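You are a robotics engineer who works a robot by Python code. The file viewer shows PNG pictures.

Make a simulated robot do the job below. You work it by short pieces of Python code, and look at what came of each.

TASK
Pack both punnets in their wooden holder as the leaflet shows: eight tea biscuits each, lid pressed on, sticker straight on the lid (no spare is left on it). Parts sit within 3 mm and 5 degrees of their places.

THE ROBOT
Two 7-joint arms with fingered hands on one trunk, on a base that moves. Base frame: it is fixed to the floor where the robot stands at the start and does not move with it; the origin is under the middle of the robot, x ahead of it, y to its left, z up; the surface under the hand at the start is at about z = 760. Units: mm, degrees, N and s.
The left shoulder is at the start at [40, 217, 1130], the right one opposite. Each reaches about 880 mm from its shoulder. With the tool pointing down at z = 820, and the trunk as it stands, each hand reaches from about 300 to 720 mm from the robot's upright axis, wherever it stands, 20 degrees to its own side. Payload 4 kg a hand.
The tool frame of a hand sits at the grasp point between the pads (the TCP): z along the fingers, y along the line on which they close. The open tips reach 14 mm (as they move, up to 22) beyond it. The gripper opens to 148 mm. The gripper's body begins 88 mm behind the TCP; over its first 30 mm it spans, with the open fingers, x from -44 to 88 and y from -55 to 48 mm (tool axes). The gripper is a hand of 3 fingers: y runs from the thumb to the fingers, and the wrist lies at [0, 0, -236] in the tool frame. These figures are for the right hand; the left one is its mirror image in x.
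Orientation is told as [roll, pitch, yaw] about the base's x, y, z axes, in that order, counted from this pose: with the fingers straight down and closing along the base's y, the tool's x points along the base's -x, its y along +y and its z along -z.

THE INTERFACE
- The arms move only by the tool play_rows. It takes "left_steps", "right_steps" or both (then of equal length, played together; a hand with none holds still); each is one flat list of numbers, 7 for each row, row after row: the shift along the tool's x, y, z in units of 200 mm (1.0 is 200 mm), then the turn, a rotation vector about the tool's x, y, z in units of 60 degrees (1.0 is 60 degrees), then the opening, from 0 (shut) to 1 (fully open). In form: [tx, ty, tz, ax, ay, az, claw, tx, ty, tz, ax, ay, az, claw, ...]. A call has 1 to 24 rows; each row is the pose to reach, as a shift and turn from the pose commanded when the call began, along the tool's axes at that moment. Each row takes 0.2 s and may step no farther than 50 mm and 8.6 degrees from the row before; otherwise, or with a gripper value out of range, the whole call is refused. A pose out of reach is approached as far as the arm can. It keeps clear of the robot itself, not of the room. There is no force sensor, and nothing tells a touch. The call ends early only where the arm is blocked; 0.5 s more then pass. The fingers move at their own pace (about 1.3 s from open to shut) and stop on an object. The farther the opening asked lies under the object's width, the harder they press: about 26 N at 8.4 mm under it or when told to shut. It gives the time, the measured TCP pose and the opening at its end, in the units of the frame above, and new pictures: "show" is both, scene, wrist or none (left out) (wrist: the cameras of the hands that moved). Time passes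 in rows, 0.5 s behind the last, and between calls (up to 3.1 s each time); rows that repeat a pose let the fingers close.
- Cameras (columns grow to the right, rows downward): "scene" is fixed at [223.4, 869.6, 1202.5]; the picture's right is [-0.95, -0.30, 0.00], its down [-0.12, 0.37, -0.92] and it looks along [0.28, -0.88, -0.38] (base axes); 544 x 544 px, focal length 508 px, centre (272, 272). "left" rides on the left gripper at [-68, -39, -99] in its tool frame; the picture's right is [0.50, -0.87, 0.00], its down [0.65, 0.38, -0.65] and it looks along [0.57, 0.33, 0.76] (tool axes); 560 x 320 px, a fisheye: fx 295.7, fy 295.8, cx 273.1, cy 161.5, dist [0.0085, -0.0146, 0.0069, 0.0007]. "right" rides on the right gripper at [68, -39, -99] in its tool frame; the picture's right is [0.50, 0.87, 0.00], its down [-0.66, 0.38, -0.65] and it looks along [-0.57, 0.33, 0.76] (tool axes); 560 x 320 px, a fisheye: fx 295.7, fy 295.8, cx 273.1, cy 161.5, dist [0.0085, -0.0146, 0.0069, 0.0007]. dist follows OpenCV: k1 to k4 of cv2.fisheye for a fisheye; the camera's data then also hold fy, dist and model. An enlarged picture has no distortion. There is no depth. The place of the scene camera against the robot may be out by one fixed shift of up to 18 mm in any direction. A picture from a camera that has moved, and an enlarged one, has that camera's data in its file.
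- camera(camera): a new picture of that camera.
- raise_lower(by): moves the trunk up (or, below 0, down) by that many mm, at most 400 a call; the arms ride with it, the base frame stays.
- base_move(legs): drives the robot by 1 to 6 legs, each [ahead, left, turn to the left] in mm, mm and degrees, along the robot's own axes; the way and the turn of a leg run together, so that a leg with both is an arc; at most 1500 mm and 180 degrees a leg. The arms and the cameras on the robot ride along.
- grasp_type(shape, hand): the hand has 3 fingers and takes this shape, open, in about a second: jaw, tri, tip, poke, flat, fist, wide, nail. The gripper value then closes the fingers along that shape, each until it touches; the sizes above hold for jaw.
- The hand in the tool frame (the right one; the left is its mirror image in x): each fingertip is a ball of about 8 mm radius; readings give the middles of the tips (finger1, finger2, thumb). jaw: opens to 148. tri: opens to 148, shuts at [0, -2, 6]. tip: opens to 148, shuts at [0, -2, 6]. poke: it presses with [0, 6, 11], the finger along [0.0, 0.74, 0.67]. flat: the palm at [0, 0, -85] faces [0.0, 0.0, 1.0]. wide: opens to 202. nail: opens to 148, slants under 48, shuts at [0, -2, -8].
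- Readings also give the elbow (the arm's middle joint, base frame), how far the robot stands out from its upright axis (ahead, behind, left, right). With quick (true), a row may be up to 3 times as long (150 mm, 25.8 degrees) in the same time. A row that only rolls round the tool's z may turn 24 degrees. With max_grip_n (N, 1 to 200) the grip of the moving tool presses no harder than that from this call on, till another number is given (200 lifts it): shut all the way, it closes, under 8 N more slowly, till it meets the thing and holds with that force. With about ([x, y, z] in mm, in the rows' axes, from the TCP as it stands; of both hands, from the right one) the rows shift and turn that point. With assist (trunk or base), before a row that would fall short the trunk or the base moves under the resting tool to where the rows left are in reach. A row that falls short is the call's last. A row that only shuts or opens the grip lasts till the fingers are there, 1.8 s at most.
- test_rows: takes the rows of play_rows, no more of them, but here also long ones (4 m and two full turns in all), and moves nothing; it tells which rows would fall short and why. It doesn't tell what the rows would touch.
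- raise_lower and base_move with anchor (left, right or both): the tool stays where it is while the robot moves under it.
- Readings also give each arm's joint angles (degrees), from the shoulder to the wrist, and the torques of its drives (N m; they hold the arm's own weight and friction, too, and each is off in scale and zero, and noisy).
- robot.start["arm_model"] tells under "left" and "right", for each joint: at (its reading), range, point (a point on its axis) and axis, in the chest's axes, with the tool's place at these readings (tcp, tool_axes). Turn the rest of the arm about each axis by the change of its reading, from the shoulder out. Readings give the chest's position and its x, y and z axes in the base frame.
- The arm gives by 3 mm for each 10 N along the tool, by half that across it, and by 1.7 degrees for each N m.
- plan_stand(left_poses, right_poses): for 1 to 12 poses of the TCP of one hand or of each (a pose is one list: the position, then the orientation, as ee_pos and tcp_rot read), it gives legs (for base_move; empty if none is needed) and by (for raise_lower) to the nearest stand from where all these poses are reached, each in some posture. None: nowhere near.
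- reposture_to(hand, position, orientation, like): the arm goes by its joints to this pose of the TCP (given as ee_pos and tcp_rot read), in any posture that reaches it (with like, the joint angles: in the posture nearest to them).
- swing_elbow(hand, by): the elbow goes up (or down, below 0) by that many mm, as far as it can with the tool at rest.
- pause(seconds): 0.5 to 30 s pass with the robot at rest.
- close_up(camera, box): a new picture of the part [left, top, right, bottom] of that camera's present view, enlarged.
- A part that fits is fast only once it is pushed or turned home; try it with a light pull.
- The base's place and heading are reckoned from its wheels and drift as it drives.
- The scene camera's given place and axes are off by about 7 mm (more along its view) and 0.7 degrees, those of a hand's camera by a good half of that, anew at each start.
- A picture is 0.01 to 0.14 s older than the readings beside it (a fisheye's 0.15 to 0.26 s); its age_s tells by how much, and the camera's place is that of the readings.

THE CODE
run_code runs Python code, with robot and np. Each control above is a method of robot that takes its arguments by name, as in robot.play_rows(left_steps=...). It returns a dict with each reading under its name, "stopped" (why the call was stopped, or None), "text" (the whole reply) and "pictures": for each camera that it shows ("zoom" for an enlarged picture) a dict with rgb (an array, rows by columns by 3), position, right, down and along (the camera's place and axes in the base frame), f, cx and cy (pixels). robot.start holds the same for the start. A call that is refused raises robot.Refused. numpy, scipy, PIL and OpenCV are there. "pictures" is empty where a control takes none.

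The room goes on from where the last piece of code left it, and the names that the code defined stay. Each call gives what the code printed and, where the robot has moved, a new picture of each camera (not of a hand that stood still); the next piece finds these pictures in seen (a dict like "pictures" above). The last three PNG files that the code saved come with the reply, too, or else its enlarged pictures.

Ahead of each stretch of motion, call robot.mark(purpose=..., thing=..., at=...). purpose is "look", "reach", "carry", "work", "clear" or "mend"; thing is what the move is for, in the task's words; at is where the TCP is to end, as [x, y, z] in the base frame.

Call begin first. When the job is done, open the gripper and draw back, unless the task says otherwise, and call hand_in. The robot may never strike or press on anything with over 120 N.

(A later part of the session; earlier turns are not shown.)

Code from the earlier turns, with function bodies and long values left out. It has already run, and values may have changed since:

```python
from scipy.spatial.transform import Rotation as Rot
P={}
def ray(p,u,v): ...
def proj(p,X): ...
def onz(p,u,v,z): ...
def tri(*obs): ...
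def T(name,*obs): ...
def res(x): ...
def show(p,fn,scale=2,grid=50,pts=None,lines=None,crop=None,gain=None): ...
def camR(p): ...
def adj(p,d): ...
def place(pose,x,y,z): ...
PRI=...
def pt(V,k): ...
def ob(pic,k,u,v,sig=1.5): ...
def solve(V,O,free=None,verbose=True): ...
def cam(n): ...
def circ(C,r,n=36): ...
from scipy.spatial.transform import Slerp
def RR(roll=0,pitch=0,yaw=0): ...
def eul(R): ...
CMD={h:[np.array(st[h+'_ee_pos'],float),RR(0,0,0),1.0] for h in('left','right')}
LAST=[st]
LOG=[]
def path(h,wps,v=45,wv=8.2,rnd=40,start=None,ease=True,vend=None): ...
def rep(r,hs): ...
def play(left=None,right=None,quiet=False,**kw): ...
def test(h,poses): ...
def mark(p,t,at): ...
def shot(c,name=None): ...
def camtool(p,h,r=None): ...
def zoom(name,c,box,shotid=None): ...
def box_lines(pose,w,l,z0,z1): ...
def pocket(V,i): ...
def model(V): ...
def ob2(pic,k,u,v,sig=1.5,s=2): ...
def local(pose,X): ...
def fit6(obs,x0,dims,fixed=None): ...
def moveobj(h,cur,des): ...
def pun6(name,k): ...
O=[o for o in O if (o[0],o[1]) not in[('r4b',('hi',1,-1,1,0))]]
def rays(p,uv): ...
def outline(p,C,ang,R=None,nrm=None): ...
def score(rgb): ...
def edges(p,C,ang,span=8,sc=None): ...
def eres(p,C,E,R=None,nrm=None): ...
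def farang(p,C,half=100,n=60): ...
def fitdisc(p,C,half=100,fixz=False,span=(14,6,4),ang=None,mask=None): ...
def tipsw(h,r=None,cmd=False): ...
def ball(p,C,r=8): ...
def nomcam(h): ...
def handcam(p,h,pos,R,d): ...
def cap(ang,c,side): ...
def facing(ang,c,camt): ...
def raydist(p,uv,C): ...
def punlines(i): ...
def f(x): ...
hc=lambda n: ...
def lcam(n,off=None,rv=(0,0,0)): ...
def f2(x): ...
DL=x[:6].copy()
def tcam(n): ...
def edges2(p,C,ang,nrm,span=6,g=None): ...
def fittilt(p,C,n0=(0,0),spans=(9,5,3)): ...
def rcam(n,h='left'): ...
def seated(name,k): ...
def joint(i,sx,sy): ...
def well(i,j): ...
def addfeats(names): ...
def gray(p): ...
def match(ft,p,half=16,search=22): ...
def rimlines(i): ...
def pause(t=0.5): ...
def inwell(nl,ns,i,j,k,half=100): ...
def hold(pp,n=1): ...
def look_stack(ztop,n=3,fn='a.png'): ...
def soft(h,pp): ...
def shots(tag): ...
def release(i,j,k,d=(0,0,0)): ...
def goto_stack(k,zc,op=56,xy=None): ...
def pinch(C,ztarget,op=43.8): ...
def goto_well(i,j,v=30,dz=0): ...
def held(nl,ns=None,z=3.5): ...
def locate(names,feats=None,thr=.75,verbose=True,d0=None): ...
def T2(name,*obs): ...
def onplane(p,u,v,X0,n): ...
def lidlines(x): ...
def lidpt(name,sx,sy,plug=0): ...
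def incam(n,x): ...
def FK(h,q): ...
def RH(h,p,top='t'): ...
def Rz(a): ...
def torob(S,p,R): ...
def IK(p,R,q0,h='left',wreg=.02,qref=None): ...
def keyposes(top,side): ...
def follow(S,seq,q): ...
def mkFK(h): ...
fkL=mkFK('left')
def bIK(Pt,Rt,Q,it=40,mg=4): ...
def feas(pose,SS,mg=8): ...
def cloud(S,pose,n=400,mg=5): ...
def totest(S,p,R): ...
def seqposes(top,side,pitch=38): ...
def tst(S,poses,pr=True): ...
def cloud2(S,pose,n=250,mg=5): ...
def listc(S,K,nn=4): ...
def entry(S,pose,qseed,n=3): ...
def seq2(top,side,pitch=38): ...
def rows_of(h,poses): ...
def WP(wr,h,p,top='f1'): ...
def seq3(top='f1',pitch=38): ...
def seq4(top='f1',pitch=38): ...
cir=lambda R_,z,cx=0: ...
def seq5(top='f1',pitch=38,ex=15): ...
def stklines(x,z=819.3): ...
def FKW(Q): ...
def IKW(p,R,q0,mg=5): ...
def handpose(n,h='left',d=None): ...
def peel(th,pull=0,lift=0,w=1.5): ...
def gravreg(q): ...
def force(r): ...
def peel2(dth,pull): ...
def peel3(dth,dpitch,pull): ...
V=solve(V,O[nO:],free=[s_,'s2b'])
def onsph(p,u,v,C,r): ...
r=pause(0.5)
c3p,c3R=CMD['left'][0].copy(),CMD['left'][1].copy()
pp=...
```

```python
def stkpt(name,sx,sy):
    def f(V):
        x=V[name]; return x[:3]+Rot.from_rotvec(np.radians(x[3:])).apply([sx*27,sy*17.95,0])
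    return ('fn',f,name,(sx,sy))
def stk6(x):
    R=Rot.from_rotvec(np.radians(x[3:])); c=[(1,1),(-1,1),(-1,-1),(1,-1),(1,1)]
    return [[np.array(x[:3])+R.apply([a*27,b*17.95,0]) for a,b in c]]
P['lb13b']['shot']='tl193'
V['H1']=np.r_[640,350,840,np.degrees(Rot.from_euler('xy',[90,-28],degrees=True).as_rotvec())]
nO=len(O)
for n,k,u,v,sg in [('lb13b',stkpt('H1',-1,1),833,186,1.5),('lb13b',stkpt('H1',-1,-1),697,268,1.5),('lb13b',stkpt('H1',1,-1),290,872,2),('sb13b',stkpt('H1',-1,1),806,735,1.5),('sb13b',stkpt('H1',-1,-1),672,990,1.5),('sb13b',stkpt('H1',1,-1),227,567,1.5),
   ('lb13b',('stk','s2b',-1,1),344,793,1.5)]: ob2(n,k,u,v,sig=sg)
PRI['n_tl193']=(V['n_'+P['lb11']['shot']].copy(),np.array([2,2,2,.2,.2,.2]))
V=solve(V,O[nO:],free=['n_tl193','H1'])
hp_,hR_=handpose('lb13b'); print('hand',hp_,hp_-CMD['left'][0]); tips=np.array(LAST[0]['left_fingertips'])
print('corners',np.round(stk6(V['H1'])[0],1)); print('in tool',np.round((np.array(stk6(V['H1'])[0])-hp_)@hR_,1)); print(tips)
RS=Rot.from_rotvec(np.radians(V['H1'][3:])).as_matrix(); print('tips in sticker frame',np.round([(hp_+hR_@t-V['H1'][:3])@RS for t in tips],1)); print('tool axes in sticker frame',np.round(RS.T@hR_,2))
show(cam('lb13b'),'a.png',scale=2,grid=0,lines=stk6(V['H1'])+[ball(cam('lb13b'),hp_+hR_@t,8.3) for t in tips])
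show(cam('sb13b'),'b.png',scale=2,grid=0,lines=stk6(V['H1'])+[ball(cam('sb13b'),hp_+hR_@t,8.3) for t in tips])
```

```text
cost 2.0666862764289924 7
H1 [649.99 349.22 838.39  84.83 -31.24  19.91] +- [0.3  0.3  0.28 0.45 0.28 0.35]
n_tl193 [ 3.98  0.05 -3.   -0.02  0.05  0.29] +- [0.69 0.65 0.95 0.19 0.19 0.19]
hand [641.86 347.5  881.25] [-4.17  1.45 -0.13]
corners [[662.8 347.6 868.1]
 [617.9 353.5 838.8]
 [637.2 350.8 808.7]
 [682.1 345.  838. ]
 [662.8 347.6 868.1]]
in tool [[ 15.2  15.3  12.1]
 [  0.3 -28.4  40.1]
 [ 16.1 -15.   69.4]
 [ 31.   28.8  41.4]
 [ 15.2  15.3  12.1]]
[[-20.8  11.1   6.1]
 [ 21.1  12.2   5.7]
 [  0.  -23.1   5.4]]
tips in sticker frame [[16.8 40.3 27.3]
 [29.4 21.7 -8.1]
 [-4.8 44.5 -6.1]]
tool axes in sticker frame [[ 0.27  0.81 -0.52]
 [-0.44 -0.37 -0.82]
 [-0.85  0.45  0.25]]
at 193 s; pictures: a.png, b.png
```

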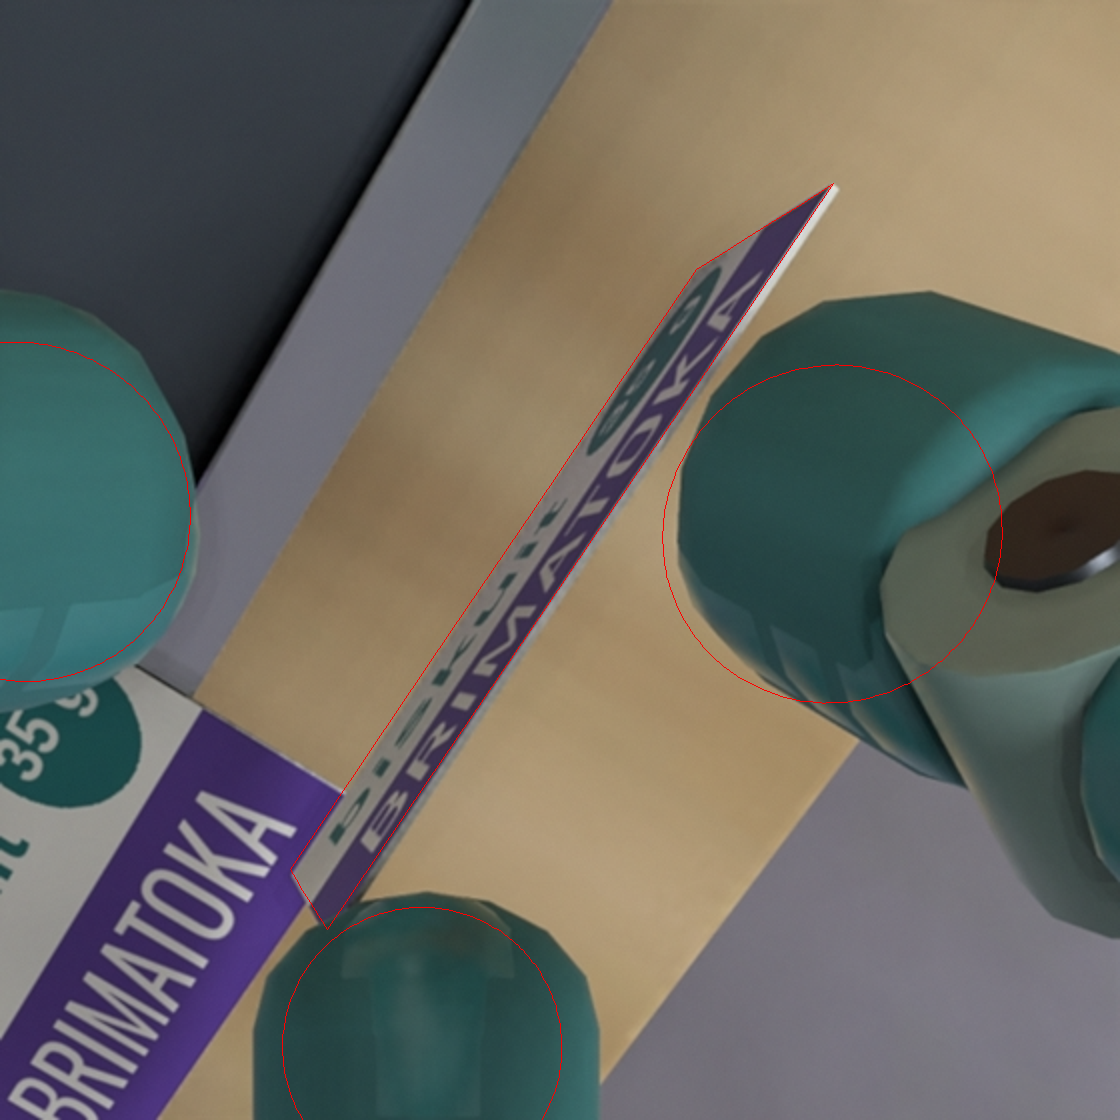

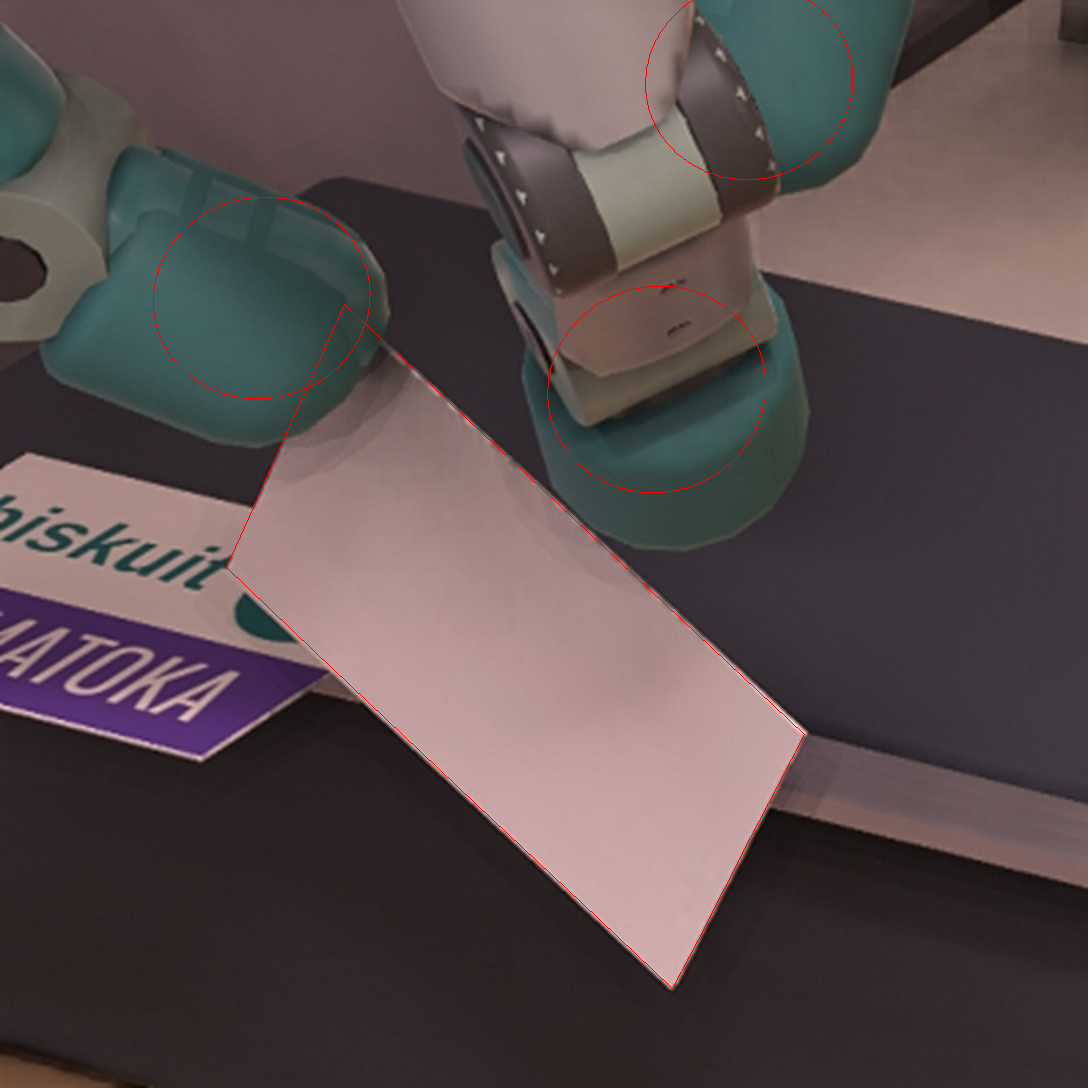

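```python
def stkdes(M,alpha,roll,h=0,dx=0,dy=0):
    """pose of sticker with its low white corner P1 over its final spot; purple edge toward +x"""
    Ry=Rz(M[5]); flat=Ry@np.array([[0,1,0],[-1,0,0],[0,0,1.]])
    R=flat@Rot.from_euler('x',alpha,degrees=True).as_matrix()@Rot.from_euler('z',roll,degrees=True).as_matrix()
    P1=M[:3]+flat@[-27,-17.95,0]+[dx,dy,h+.6]
    return P1-R@[-27,-17.95,0],R
def handfor(cur,des):
    Rc_=Rot.from_rotvec(np.radians(cur[3:])).as_matrix(); D=des[1]@Rc_.T
    return des[0]+D@(CMD['left'][0]-cur[:3]),D@CMD['left'][1]
roll0=np.degrees(np.arcsin(RS[2,0])); print('roll',roll0,'normal',RS[:,2])
des=stkdes(V['M1'],90,roll0,h=16); hp1,hR1=handfor(V['H1'],des); print(hp1,hR1[:,2],eul(hR1))
c4p,c4R=CMD['left'][0].copy(),CMD['left'][1].copy(); sl=Slerp([0,1],Rot.from_matrix([c4R,hR1])); RI=lambda s:sl(s).as_matrix()
wps=[(c4p+[-5,0,35],RI(.03),None),(np.array([600,250,930.]),RI(.25),None),(np.array([575,60,925.]),RI(.6),None),(hp1+[25,0,12],RI(.97),None),(hp1,hR1,None)]
pp=soft('left',path('left',wps,v=24,wv=5,rnd=45)); print(len(pp))
t_=test('left',pp[1::2]+pp[-1:])
```

```text
roll 32.89416212144757 normal [-0.13 -0.99  0.  ]
[335.22  26.36 893.92] [-0.25 -0.   -0.97] [  7.15 -12.53 150.73]
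36
left hand would fall short: row 15, 16, 17, 18, 19 (row 15: joint 1, 2 at its end (1 is at the shoulder); short by 16.0 mm and 2.0 degrees; another posture of the arm reaches the last pose; with assist the robot looks for a place from which the rows are in reach)
left fingertips at the last pose, as now bent (base frame): [[310.0, 25.0, 894.0], [344.0, 5.0, 885.0], [343.0, 46.0, 885.0]]
at 193 s; pictures: scene
```

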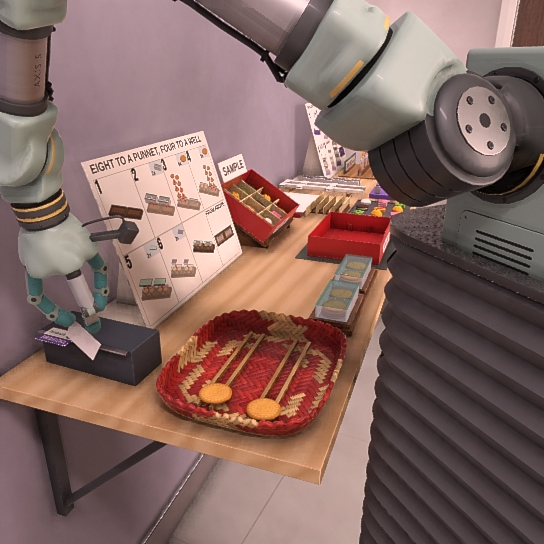

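```python
r=LAST[0]; CHW=np.array(r['chest position']); CRW=np.array(r['chest axes']).T; qn=np.array(r['left_joint angles'])
def selfmotion(q,sgn,n=60,step=5):
    p0_,R0_,_,_=fkL(q[None]); out=[]; prev=None
    for i in range(n):
        p,R,ps,ax_=fkL(q[None]); J=np.concatenate([np.cross(ax_[0],p[0]-ps[0]),200*ax_[0]],1).T
        nv=np.linalg.svd(J)[2][-1]
        if prev is None:
            dz=(np.cross(ax_[0][:3],ps[0,3]-ps[0][:3])[:,2]*nv[:3]).sum(); nv=nv*np.sign(dz)*sgn
        elif nv@prev<0: nv=-nv
        prev=nv; q=q+step*nv
        for k in range(3):
            p,R,ps,ax_=fkL(q[None]); J=np.concatenate([np.cross(ax_[0],p[0]-ps[0]),200*ax_[0]],1).T
            q=q+np.degrees(np.linalg.pinv(J)@np.r_[p0_[0]-p[0],200*Rot.from_matrix(R0_[0]@R[0].T).as_rotvec()])
        out.append((q.copy(),CRW@ps[0,3]+CHW))
    return out
for o in selfmotion(qn,-1,n=48)[::4]: print(np.round(o[0]),np.round(o[1]))
print('other way')
for o in selfmotion(qn,1,n=16)[::4]: print(np.round(o[0]),np.round(o[1]))
for var in range(3):
    wps=[[(c4p+[-5,0,35],RI(.1),None),(np.array([620,330,930.]),RI(1),None),(np.array([575,60,925.]),RI(1),None),(hp1,hR1,None)],
         [(c4p+[-5,0,35],RI(.1),None),(np.array([660,280,930.]),RI(.8),None),(np.array([620,40,925.]),RI(1),None),(hp1,hR1,None)],
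         [(c4p+[-5,0,35],RI(.1),None),(np.array([600,250,930.]),RI(.6),None),(np.array([560,-40,925.]),RI(1),None),(hp1,hR1,None)]][var]
    print(var,robot.test_rows(left_steps=rows_of('left',[(p,R,.2) for p,R,_ in wps]))['text'][:170])
```

```text
[-26. 133. -30. 106. -21.  32. 141.] [ 509.  485. 1328.]
[-22. 129. -28. 106. -35.  35. 153.] [ 506.  512. 1316.]
[-18. 123. -26. 106. -50.  40. 163.] [ 502.  540. 1298.]
[-12. 117. -23. 106. -65.  47. 171.] [ 498.  569. 1272.]
[ -5. 110. -22. 106. -78.  57. 175.] [ 493.  596. 1237.]
[  5. 103. -24. 106. -89.  67. 177.] [ 488.  616. 1199.]
[ 19.  99. -32. 106. -97.  75. 176.] [ 485.  626. 1169.]
[  33.   96.  -43.  106. -101.   80.  176.] [ 484.  630. 1151.]
[  48.   95.  -56.  106. -103.   83.  175.] [ 483.  631. 1141.]
[  63.   94.  -70.  106. -105.   85.  175.] [ 482.  632. 1133.]
[  78.   94.  -83.  106. -106.   87.  174.] [ 482.  632. 1127.]
[  92.   94.  -96.  106. -108.   88.  174.] [ 481.  633. 1121.]
other way
[-28. 135. -31. 106. -13.  32. 135.] [ 511.  473. 1332.]
[-31. 139. -34. 106.   1.  32. 122.] [ 514.  447. 1339.]
[-35. 143. -37. 106.  15.  34. 109.] [ 517.  419. 1342.]
[-39. 147. -40. 106.  27.  38.  96.] [ 520.  386. 1342.]
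0 left hand would fall short: row 4 (row 4: joint 1, 2 at its end (1 is at the shoulder); short by 74.0 mm and 0.0 degrees; another posture of the arm reaches the last pose
1 left hand would fall short: row 3, 4 (row 3: joint 1, 2 at its end (1 is at the shoulder); short by 6.0 mm and 0.0 degrees; another posture of the arm reaches the last po
2 left hand would fall short: row 3, 4 (row 3: joint 1, 2 at its end (1 is at the shoulder); short by 60.0 mm and 7.0 degrees; another posture of the arm reaches the last p
at 193 s; pictures: scene
```

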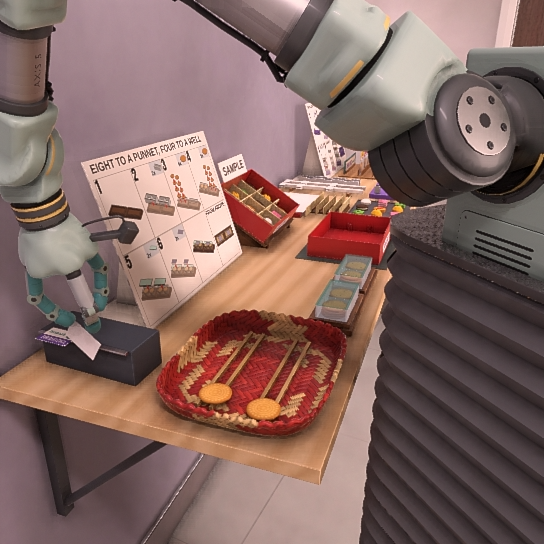

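```python
wps=[(c4p+[-4,-2,28],RI(.12),None),(np.array([622,300,922.]),RI(.65),None)]
pp=hold(path('left',wps,v=18,wv=6,rnd=20),1); print(len(pp))
mark('carry','sticker 1 to lid 1',hp1)
play(left=pp)
zoom('lb14','left',[215,50,365,200]); show(cam('lb14'),'a.png',scale=2,grid=0)
zoom('sb14','scene',[70,240,160,345]); show(cam('sb14'),'b.png',scale=2,grid=0)
```

```text
12
left t 195.9 pos [620.0, 298.8, 921.6] err [-2.  -1.2 -0.4] rot [7.3, -12.9, 179.8] w 31.0 tips [[-20.8, 11.1, 6.1], [19.5, 12.3, 6.1], [0.0, -23.1, 5.4]] q [-29.2, 136.3, -16.1, 101.4, -38.5, 56.4, 101.5] elb [500.9, 442.6, 1340.4]
at 196 s; pictures: scene, left, a.png, b.png
```

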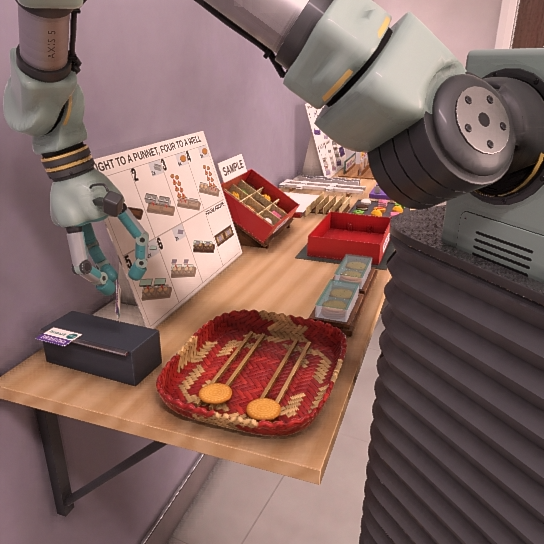

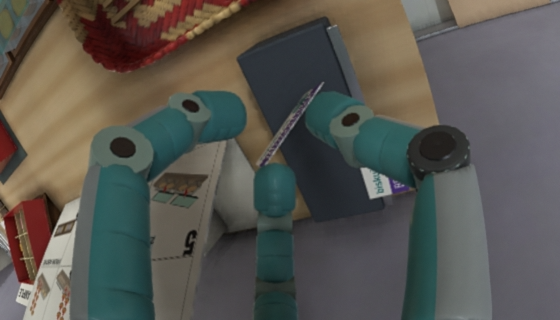

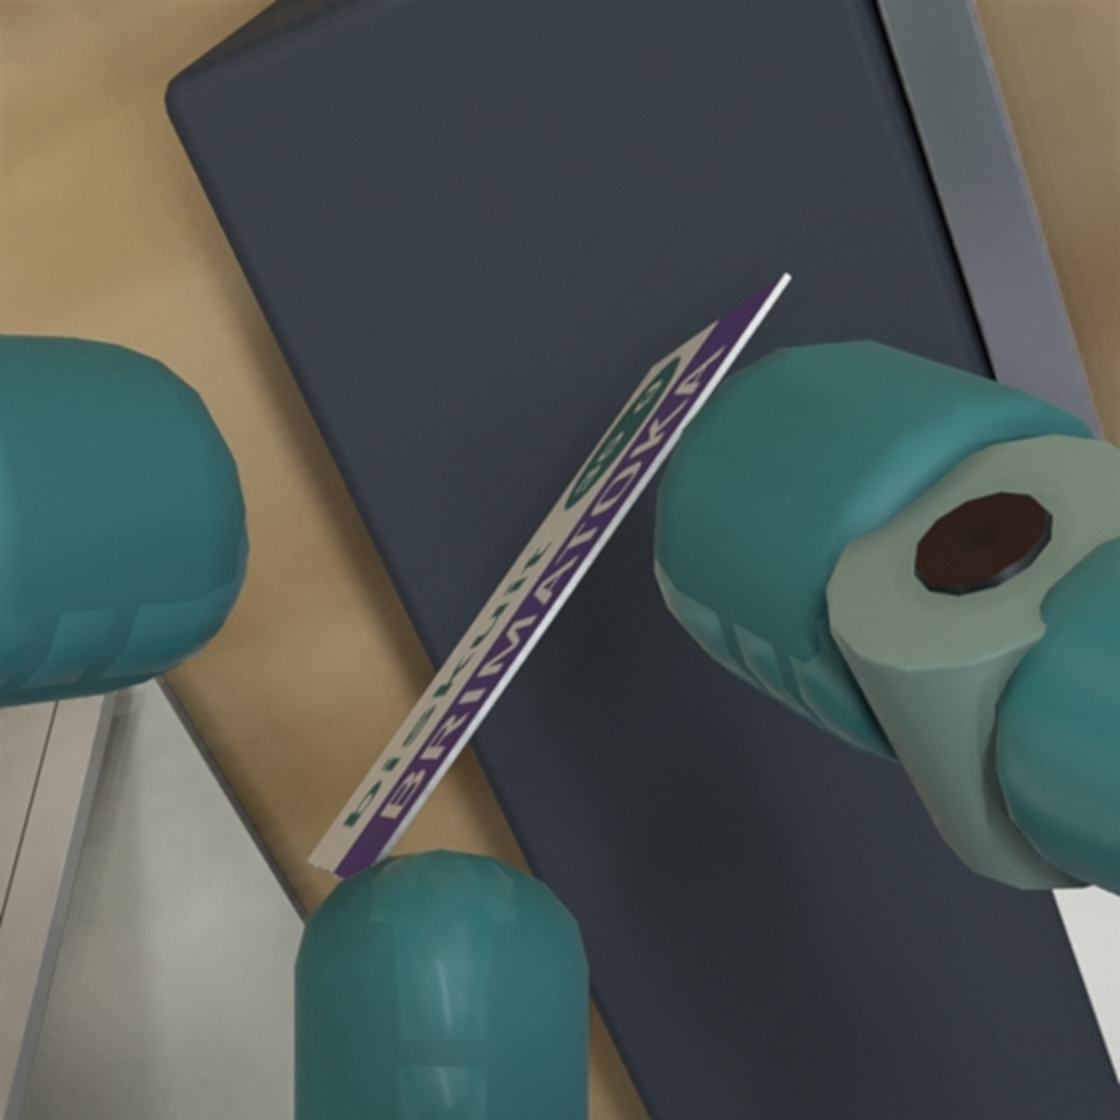

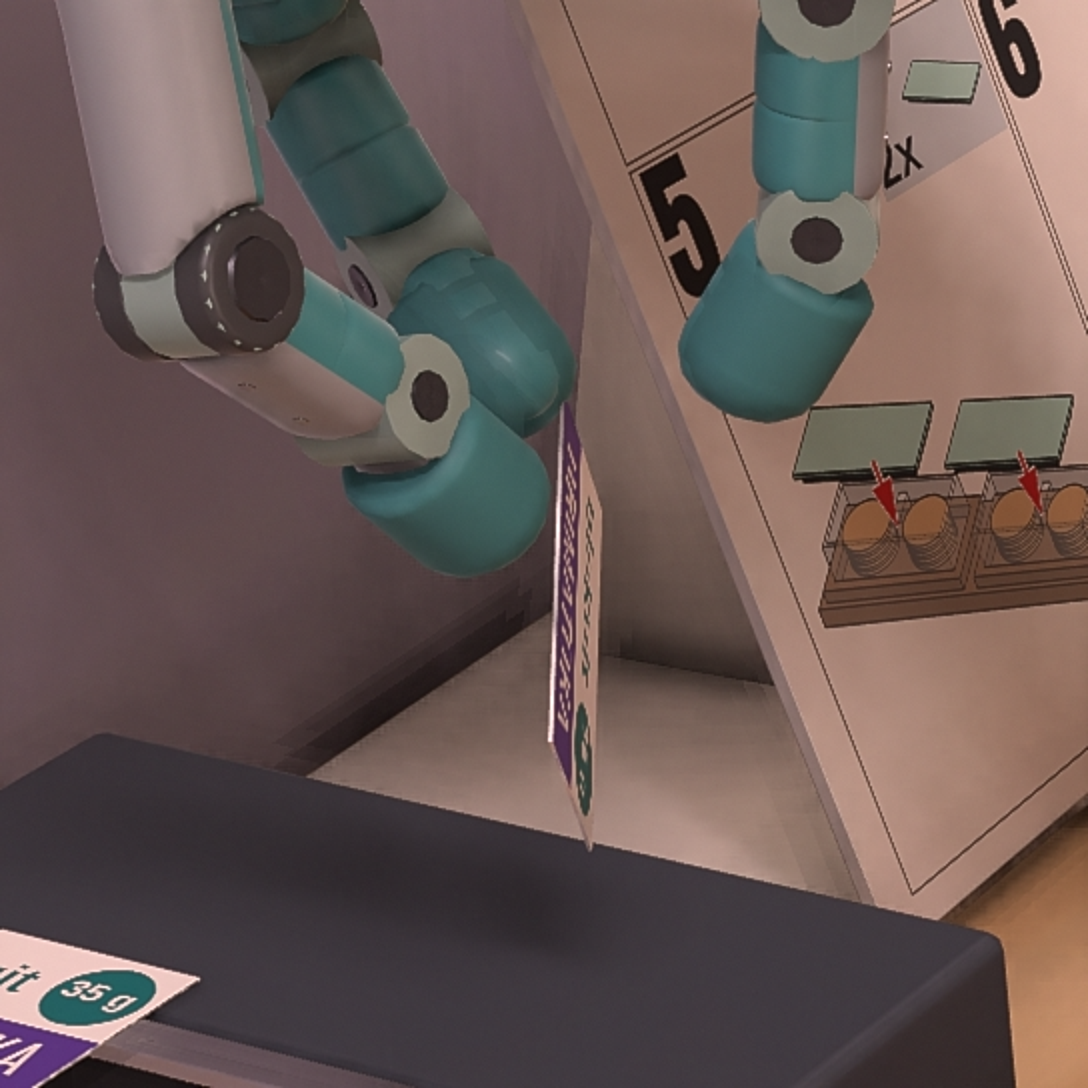

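```python
def toolcam(n): return handcam(P[n],'left',np.zeros(3),np.eye(3),DL)
def dirs(n,uv): return np.array([ray(toolcam(n),u/2,v/2)[1] for u,v in uv])
d13=dirs('lb13b',[(835,187),(697,268),(290,872)]); d14=dirs('lb14',[(788,274),(650,368),(308,862)])
print('shift mm',np.round((d14-d13)*np.array([[160],[185],[185]]),1))
qn=np.array(LAST[0]['left_joint angles'])
for o in selfmotion(qn,-1,n=60)[::5]: print(np.round(o[0]),np.round(o[1]))
r=robot.swing_elbow(hand='left',by=-210); LAST[0]=r; LOG.append((r,{h:list(CMD[h]) for h in CMD})); rep(r,['left'])
zoom('lb15','left',[215,50,365,200]); show(cam('lb15'),'a.png',scale=2,grid=0)
```

```text
shift mm [[ 1.3  0.6 -0.7]
 [ 2.3  3.3 -1.7]
 [ 0.9  2.4 -1.8]]
[-29. 135. -15. 101. -42.  58. 104.] [ 514.  464. 1332.]
[-26. 125.  -6. 101. -59.  66. 114.] [ 518.  507. 1300.]
[-26. 116.   4. 101. -75.  77. 120.] [ 522.  543. 1257.]
[-30. 107.  18. 101. -89.  89. 122.] [ 525.  564. 1211.]
[-41. 102.  35. 101. -98.  98. 121.] [ 526.  573. 1177.]
[ -56.   99.   54.  101. -103.  104.  120.] [ 527.  575. 1156.]
[ -71.   98.   72.  101. -108.  108.  119.] [ 528.  576. 1141.]
[ -87.   98.   90.  101. -111.  112.  118.] [ 528.  576. 1128.]
[-103.   98.  109.  101. -115.  116.  116.] [ 528.  575. 1116.]
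[-119.   99.  127.  101. -119.  121.  114.] [ 529.  573. 1101.]
[-133.  102.  145.  101. -126.  128.  111.] [ 529.  568. 1080.]
[-142.  106.  159.  101. -137.  139.  104.] [ 529.  559. 1054.]
left t 198.9 pos [620.0, 299.3, 921.3] err [-2.  -0.7 -0.7] rot [7.4, -12.8, 179.9] w 31.1 tips [[-20.8, 11.1, 6.1], [19.5, 12.3, 6.1], [0.0, -23.1, 5.4]] q [-60.3, 98.5, 59.7, 101.4, -104.9, 105.8, 119.6] elb [515.9, 566.0, 1153.3]
at 199 s; pictures: scene, a.png
```

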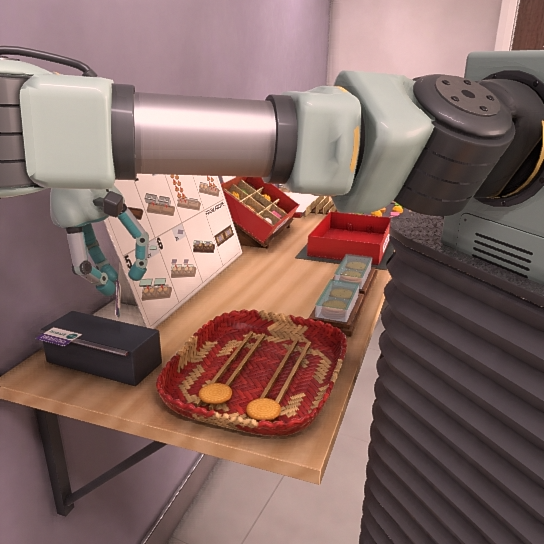

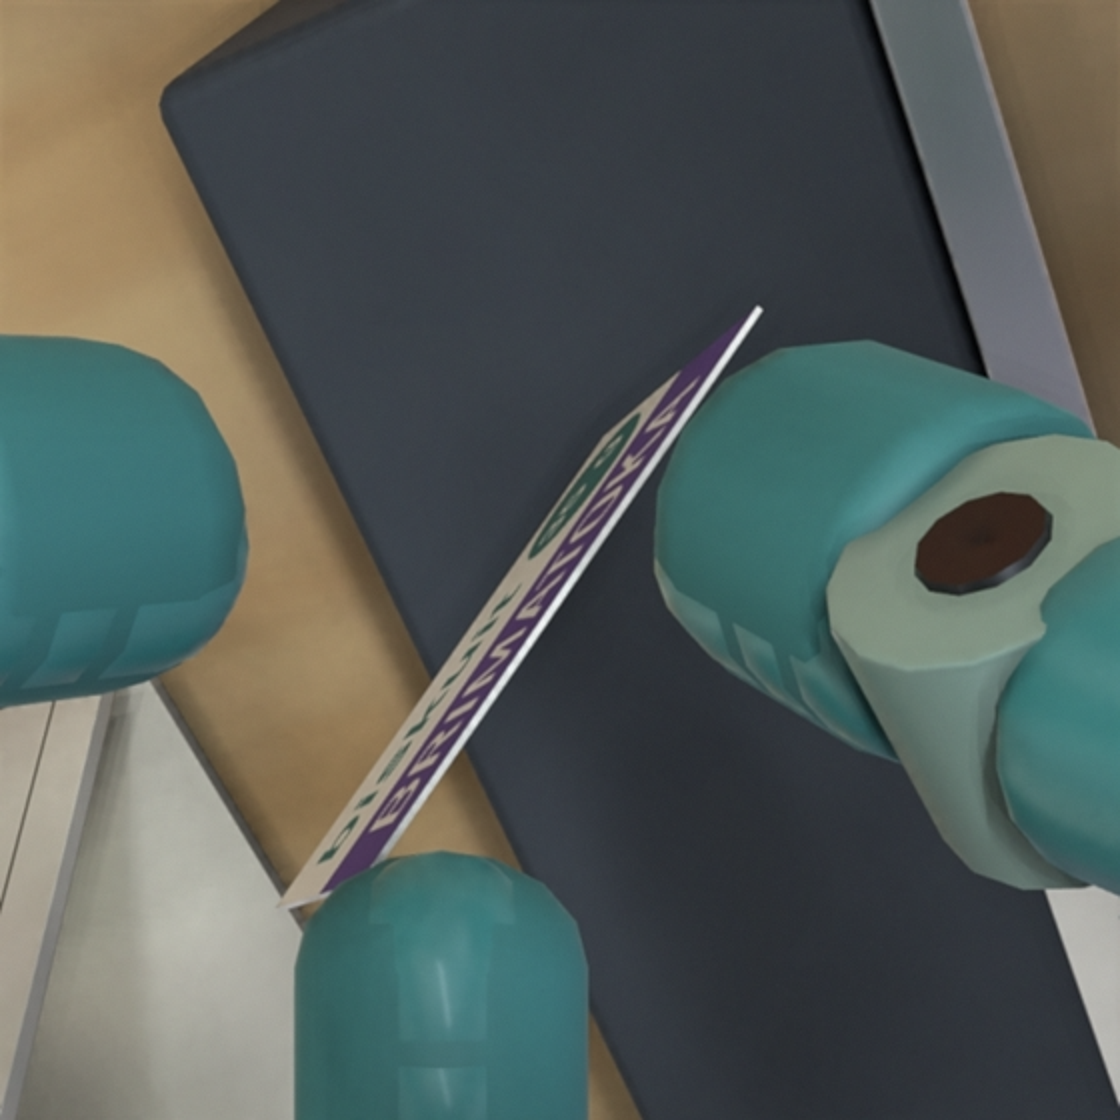

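```python
import inspect
print(LAST[0]['text'])
p=zoom('k0','scene',[30,255,175,400]); show(p,'a.png',scale=1.6,grid=50)
r=robot.camera(camera='left'); P['k1']=r['pictures']['left']; P['k1']['shot']='tl199'; show(P['k1'],'b.png',scale=2,grid=50)
r=robot.camera(camera='scene'); P['k2']=r['pictures']['scene']; show(P['k2'],'c.png',scale=2,grid=50)
print(V['H1'])
```

```text
t: 198.9
left_ee_pos: [620.0, 299.3, 921.3]
left_tcp_rot: [7.4, -12.8, 179.9]
left_width: 31.1
left_shape: jaw
left_fingertips: [[-20.8, 11.1, 6.1], [19.5, 12.3, 6.1], [0.0, -23.1, 5.4]]
left_joint angles: [-60.3, 98.5, 59.7, 101.4, -104.9, 105.8, 119.6]
left_joint torques: [10.47, 6.32, 4.97, -0.09, 0.24, 0.27, -0.05]
left_elbow: [515.9, 566.0, 1153.3]
left hand out of reach, approached as far as the arm can: row 1
right_ee_pos: [4.7, -290.1, 961.0]
right_tcp_rot: [0.0, 0.0, 20.7]
right_width: 92.8
right_shape: jaw
right_fingertips: [[46.2, 27.6, 5.6], [-46.5, 27.2, 6.0], [-0.4, -52.5, 7.1]]
right_joint angles: [115.2, 79.6, -104.5, 124.8, -120.3, 117.9, 30.4]
right_joint torques: [5.81, -6.18, 6.47, -1.64, -0.12, 0.05, 0.02]
right_elbow: [-273.7, -262.1, 1162.2]
trunk travel left (down, up): [-299.0, 206.0]
robot x, y, heading: [32.7, 231.3, -44.4]
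stands out: [445.0, 276.0, 638.0, 640.0]
chest position: [33.9, 233.8, 1129.4]
chest axes: [[0.7156, -0.6985, -0.0029], [0.6985, 0.7156, -0.0003], [0.0023, -0.0018, 1.0]]
[649.99 349.22 838.39  84.83 -31.24  19.91]
at 199 s; pictures: a.png, b.png, c.png
```

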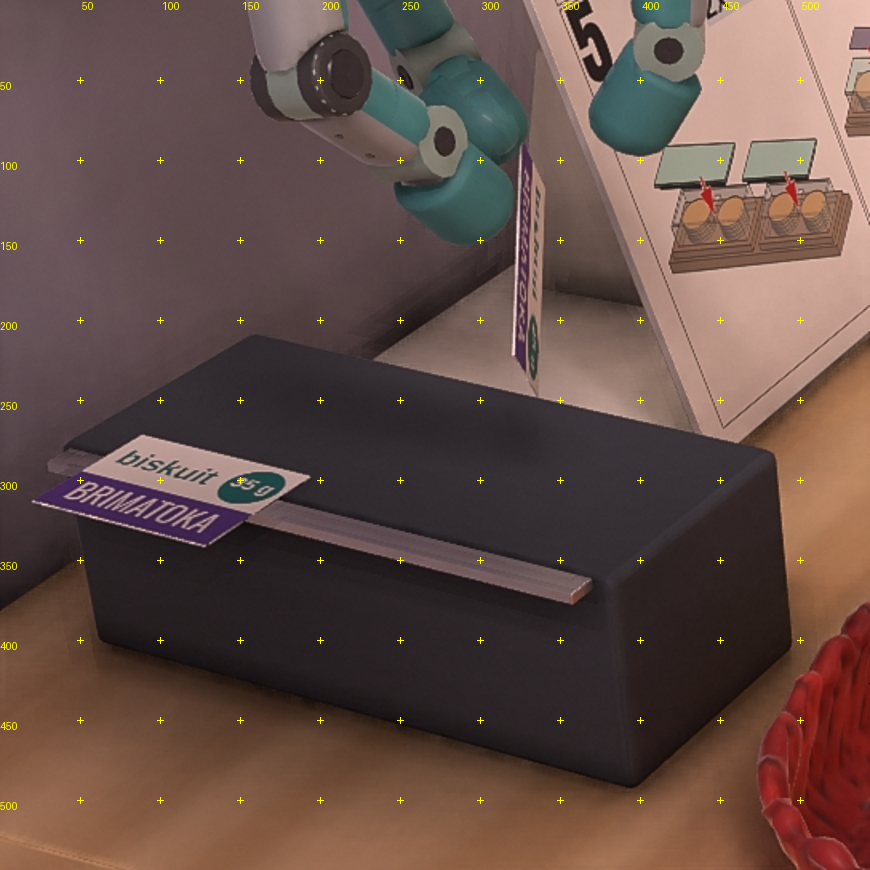

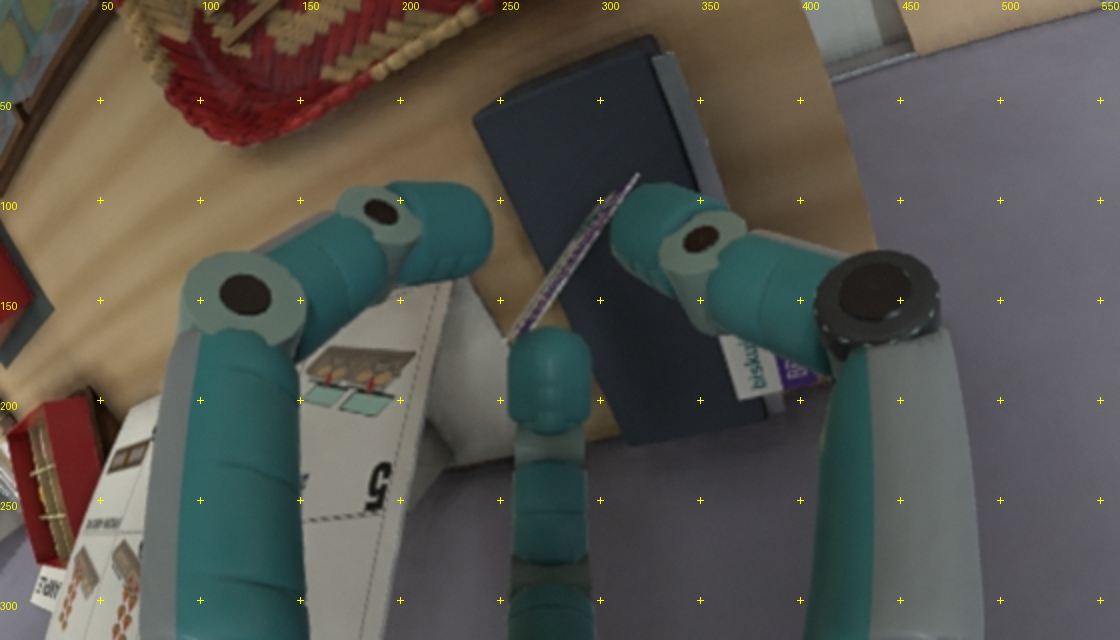

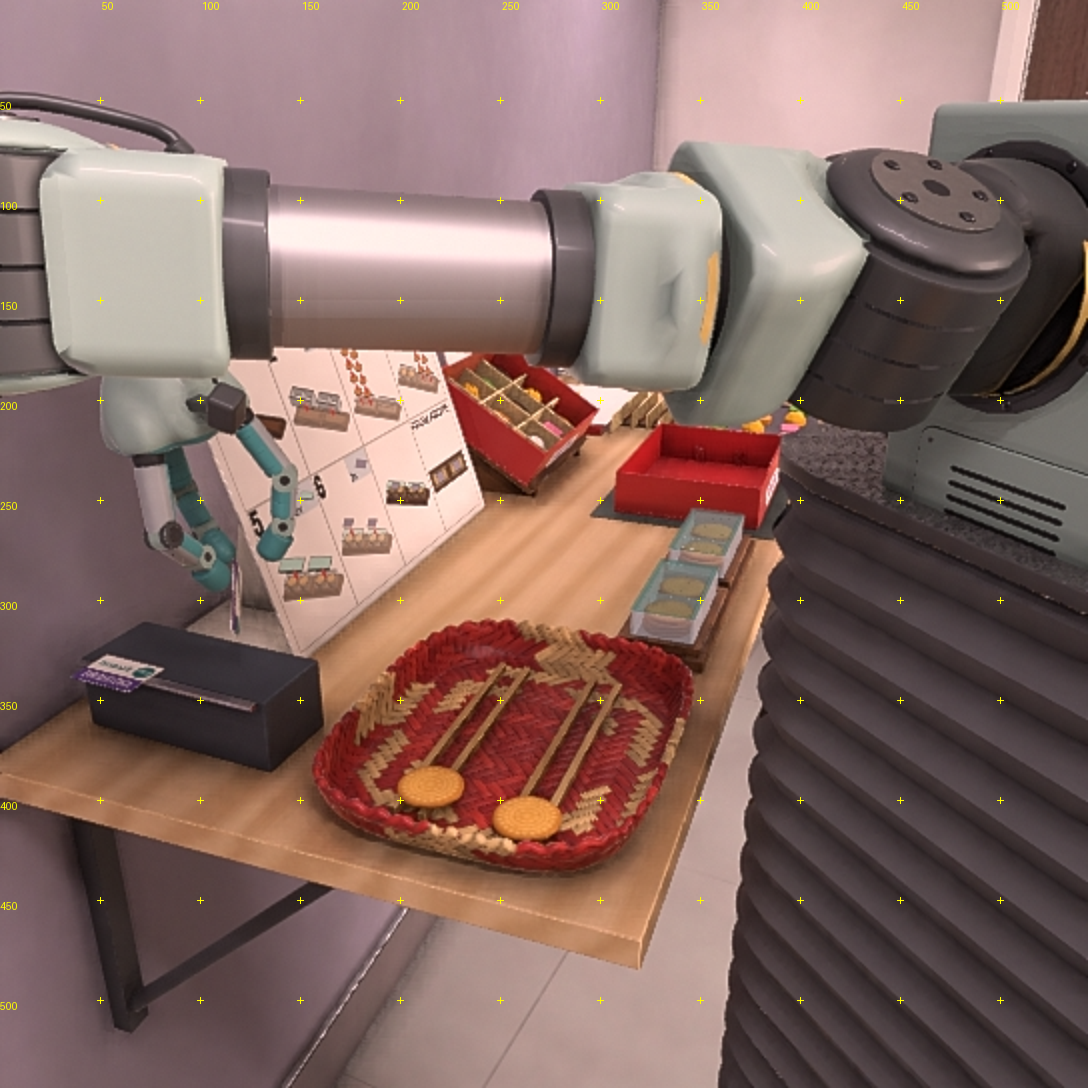

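```python
p=zoom('k3','scene',[73,252,163,342]); show(p,'a.png',scale=2,grid=50,lines=stk6(V['H1']))
p=zoom('k4','left',[215,60,345,190]); show(p,'b.png',scale=2,grid=50)
print(hp1,eul(hR1))
pp=path('left',[((590,200,925),RI(0.8),None),((560,60,915),RI(0.9),None),(hp1,hR1,None)],v=30)
print(len(pp)); r=test('left',pp[:24])
print(O[-12:])
```

```text
[335.22  26.36 893.92] [  7.15 -12.53 150.73]
18
left hand would fall short: row 15, 16, 17, 18 (row 15: joint 1, 2 at its end (1 is at the shoulder); short by 11.0 mm and 1.0 degrees; another posture of the arm reaches the last pose; with assist the robot looks for a place from which the rows are in reach)
left fingertips at the last pose, as now bent (base frame): [[310.0, 26.0, 893.0], [344.0, 6.0, 885.0], [343.0, 46.0, 885.0]]
[('sk11', ('stk', 's2b', 1, 1), 22.0, 256.0, 1), ('lb11', ('stk', 's2b', 1, -1), 119.0, 426.5, 1), ('lb11', ('stk', 's2b', 1, 1), 207.5, 474.5, 1), ('lb11', ('pt', 'st1'), 425.5, 66.5, 1), ('lb11', ('pt', 'st2'), 398.5, 47.0, 1), ('lb13b', ('fn', <function stkpt.<locals>.f at 0x7f5fca57db20>, 'H1', (-1, 1)), 416.5, 93.0, 1.5), ('lb13b', ('fn', <function stkpt.<locals>.f at 0x7f5fca57e700>, 'H1', (-1, -1)), 348.5, 134.0, 1.5), ('lb13b', ('fn', <function stkpt.<locals>.f at 0x7f5fca57f600>, 'H1', (1, -1)), 145.0, 436.0, 2), ('sb13b', ('fn', <function stkpt.<locals>.f at 0x7f5fca57eb60>, 'H1', (-1, 1)), 403.0, 367.5, 1.5), ('sb13b', ('fn', <function stkpt.<locals>.f at 0x7f5fca57e660>, 'H1', (-1, -1)), 336.0, 495.0, 1.5), ('sb13b', ('fn', <function stkpt.<locals>.f at 0x7f5fca57fe20>, 'H1', (1, -1)), 113.5, 283.5, 1.5), ('lb13b', ('stk', 's2b', -1, 1), 172.0, 396.5, 1.5)]
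at 199 s; pictures: scene, a.png, b.png
```

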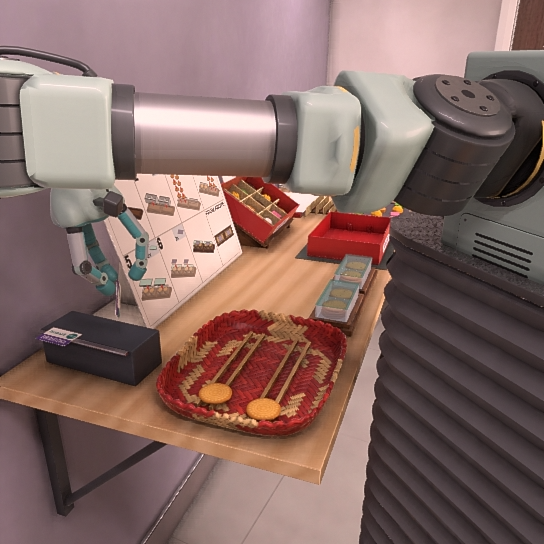

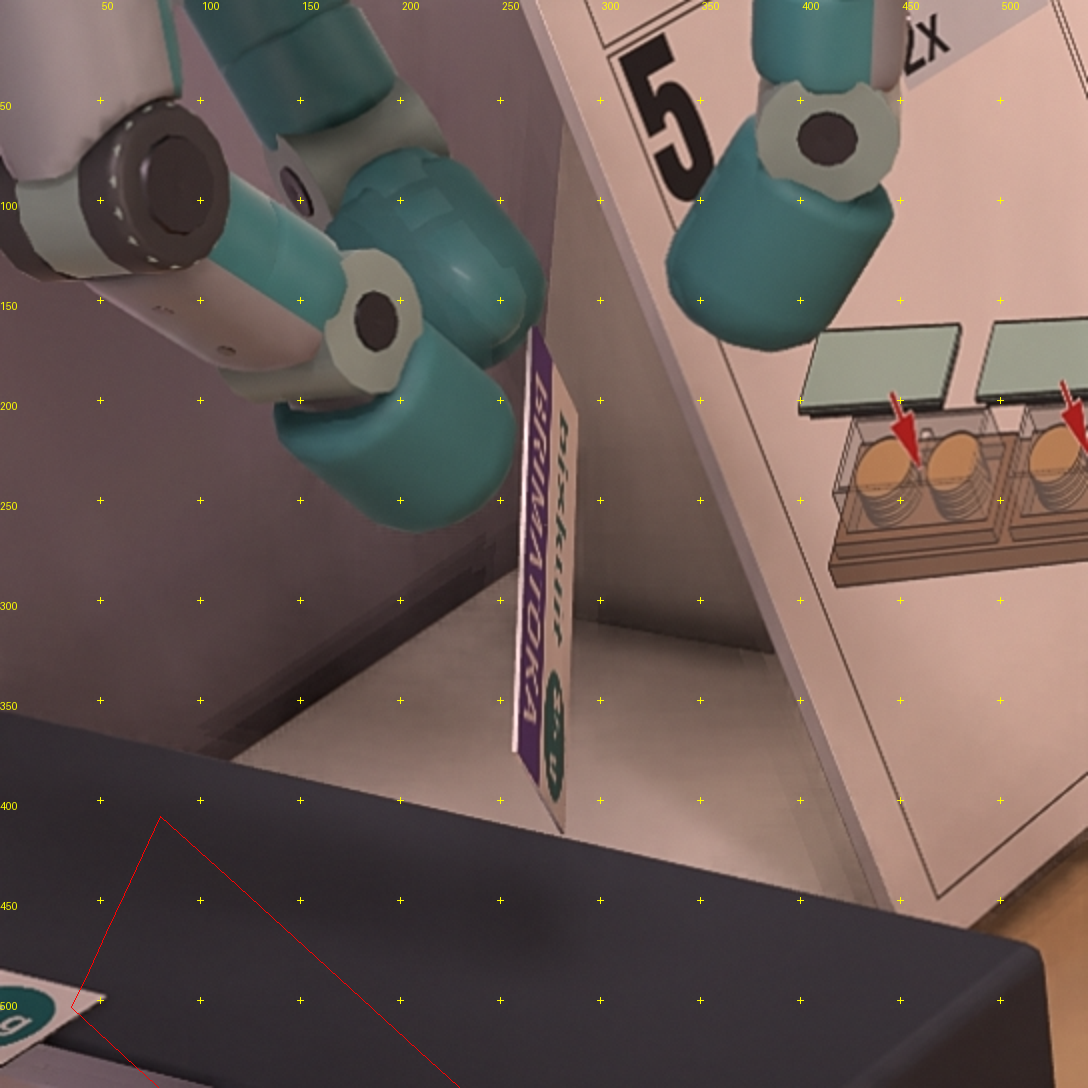

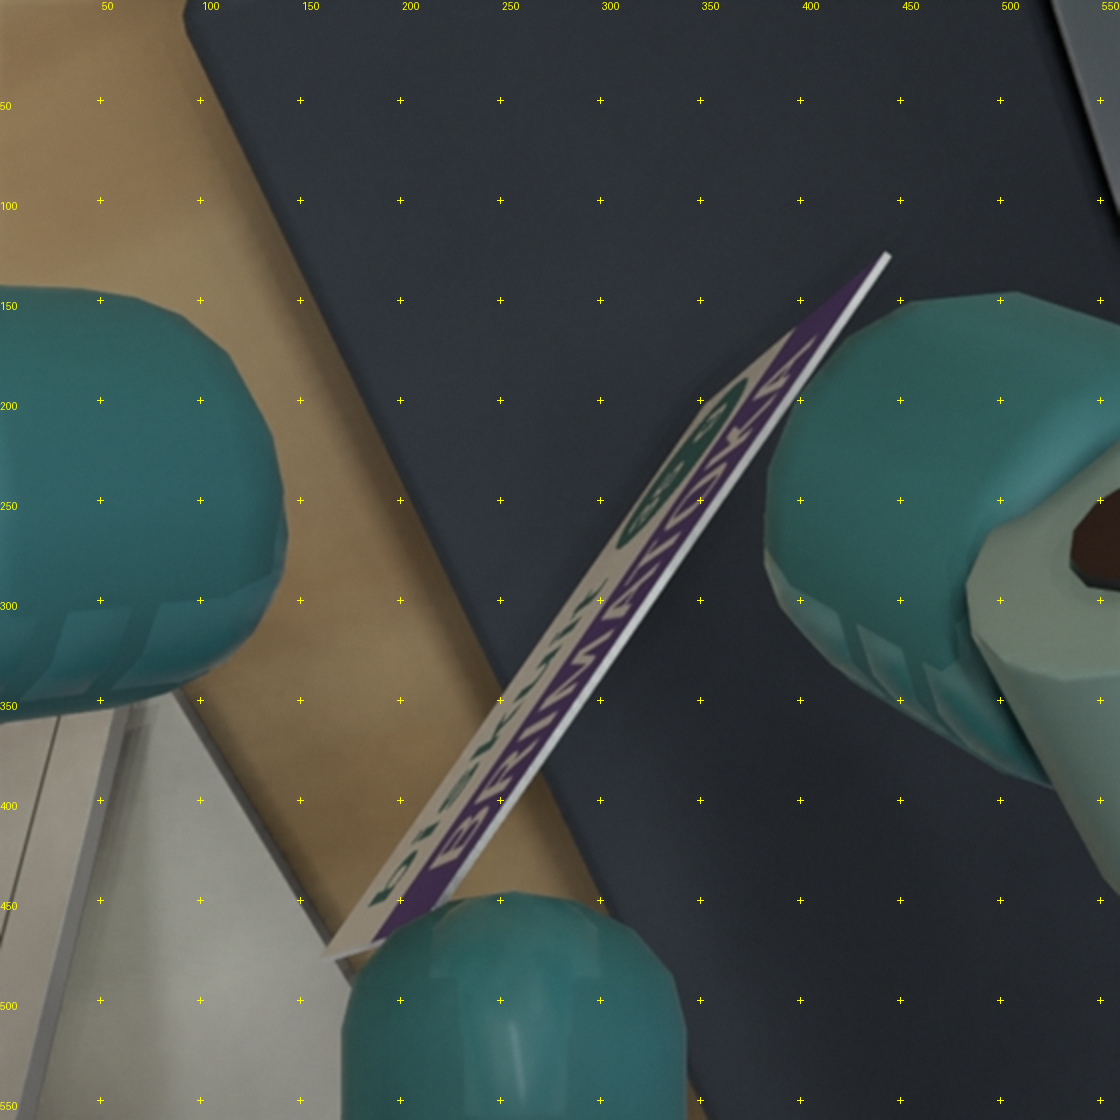

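```python
P['sk3']=P['k3']; P['lk4']=P['k4']
nO=len(O)
V['H2']=np.array([625,300,880,60,-60,-60.])
for k,(u,v) in {(1,1):(533,325),(1,-1):(578,415),(-1,-1):(565,833),(-1,1):(515,750)}.items(): ob2('sk3',stkpt('H2',*k),u,v,1.5)
for k,(u,v,s) in {(-1,1):(888,255,1.5),(1,-1):(322,958,1.5),(-1,-1):(705,400,4)}.items(): ob2('lk4',stkpt('H2',*k),u,v,s)
Rg=CMD['left'][1]@c4R.T@Rot.from_rotvec(np.radians(V['H1'][3:])).as_matrix()
V['H2']=np.r_[CMD['left'][0]+CMD['left'][1]@c4R.T@(V['H1'][:3]-c4p),np.degrees(Rot.from_matrix(Rg).as_rotvec())]
V=solve(V,O[nO:],free=['H2'])
C=np.array(stk6(V['H2'])[0]); print(C.round(1))
Rs=Rot.from_rotvec(np.radians(V['H2'][3:])).as_matrix(); print(Rs.round(3))
pos=np.array(LAST[0]['left_ee_pos']); Rl=RR(*LAST[0]['left_tcp_rot']) if len(inspect.signature(RR).parameters)>=3 else None
print('corners in tool', ((C-pos)@CMD['left'][1]).round(1))
for j in robot.start['arm_model']['left']['joints'] if 'joints' in robot.start['arm_model']['left'] else robot.start['arm_model']['left'].items(): print(j)
```

```text
cost 10.428888214163987 7
H2 [632.49 284.3  872.6   51.81 -75.46 -12.83] +- [0.2  0.21 0.31 0.53 0.47 0.51]
  big ('sk3', ('fn', <function stkpt.<locals>.f at 0x7f5fca368180>, 'H2', (1, 1))) [-1.47 -3.3 ]
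  big ('lk4', ('fn', <function stkpt.<locals>.f at 0x7f5fca3684a0>, 'H2', (1, -1))) [ 0.3  -6.91]
[[634.1 279.4 904.6]
 [618.7 312.6 864.9]
 [630.9 289.2 840.6]
 [646.3 256.  880.3]
 [634.1 279.4 904.6]]
[[ 0.28 -0.34 -0.9 ]
 [-0.62  0.65 -0.44]
 [ 0.73  0.68 -0.02]]
corners in tool [[ 17.5  18.1  15.6]
 [ 11.  -20.2  53.2]
 [ 28.2   0.4  77.1]
 [ 34.7  38.6  39.5]
 [ 17.5  18.1  15.6]]
('at', [110.57, 60.04, -81.73, 124.04, -114.41, 131.93, -70.27])
('range', [[-66.0, 170.0], [-23.0, 147.0], [-147.0, 147.0], [2.0, 144.0], [-164.0, 164.0], [-164.0, 164.0], [-172.0, 172.0]])
('point', [[35.3, 161.3, -3.1], [35.3, 231.4, -4.0], [86.4, 326.6, 14.2], [228.3, 534.0, 70.0], [284.6, 468.2, 106.2], [352.7, 299.9, 158.4], [353.1, 298.5, 103.4]])
('axis', [[-0.0001, -0.9999, 0.0132], [-0.3553, 0.0123, 0.9347], [-0.4668, -0.8686, -0.166], [0.4681, -0.0835, -0.8797], [-0.3604, 0.8909, -0.2763], [0.2885, 0.8275, 0.4817], [-0.0079, 0.0252, 0.9997]])
('slides', [False, False, False, False, False, False, False])
('tcp', [354.5, 294.0, -77.2])
('tool_axes', [[-1.0, -0.0001, -0.0079], [0.0001, 0.9997, -0.0252], [0.0079, -0.0252, -0.9997]])
at 199 s; pictures: none, as the robot has not moved
```

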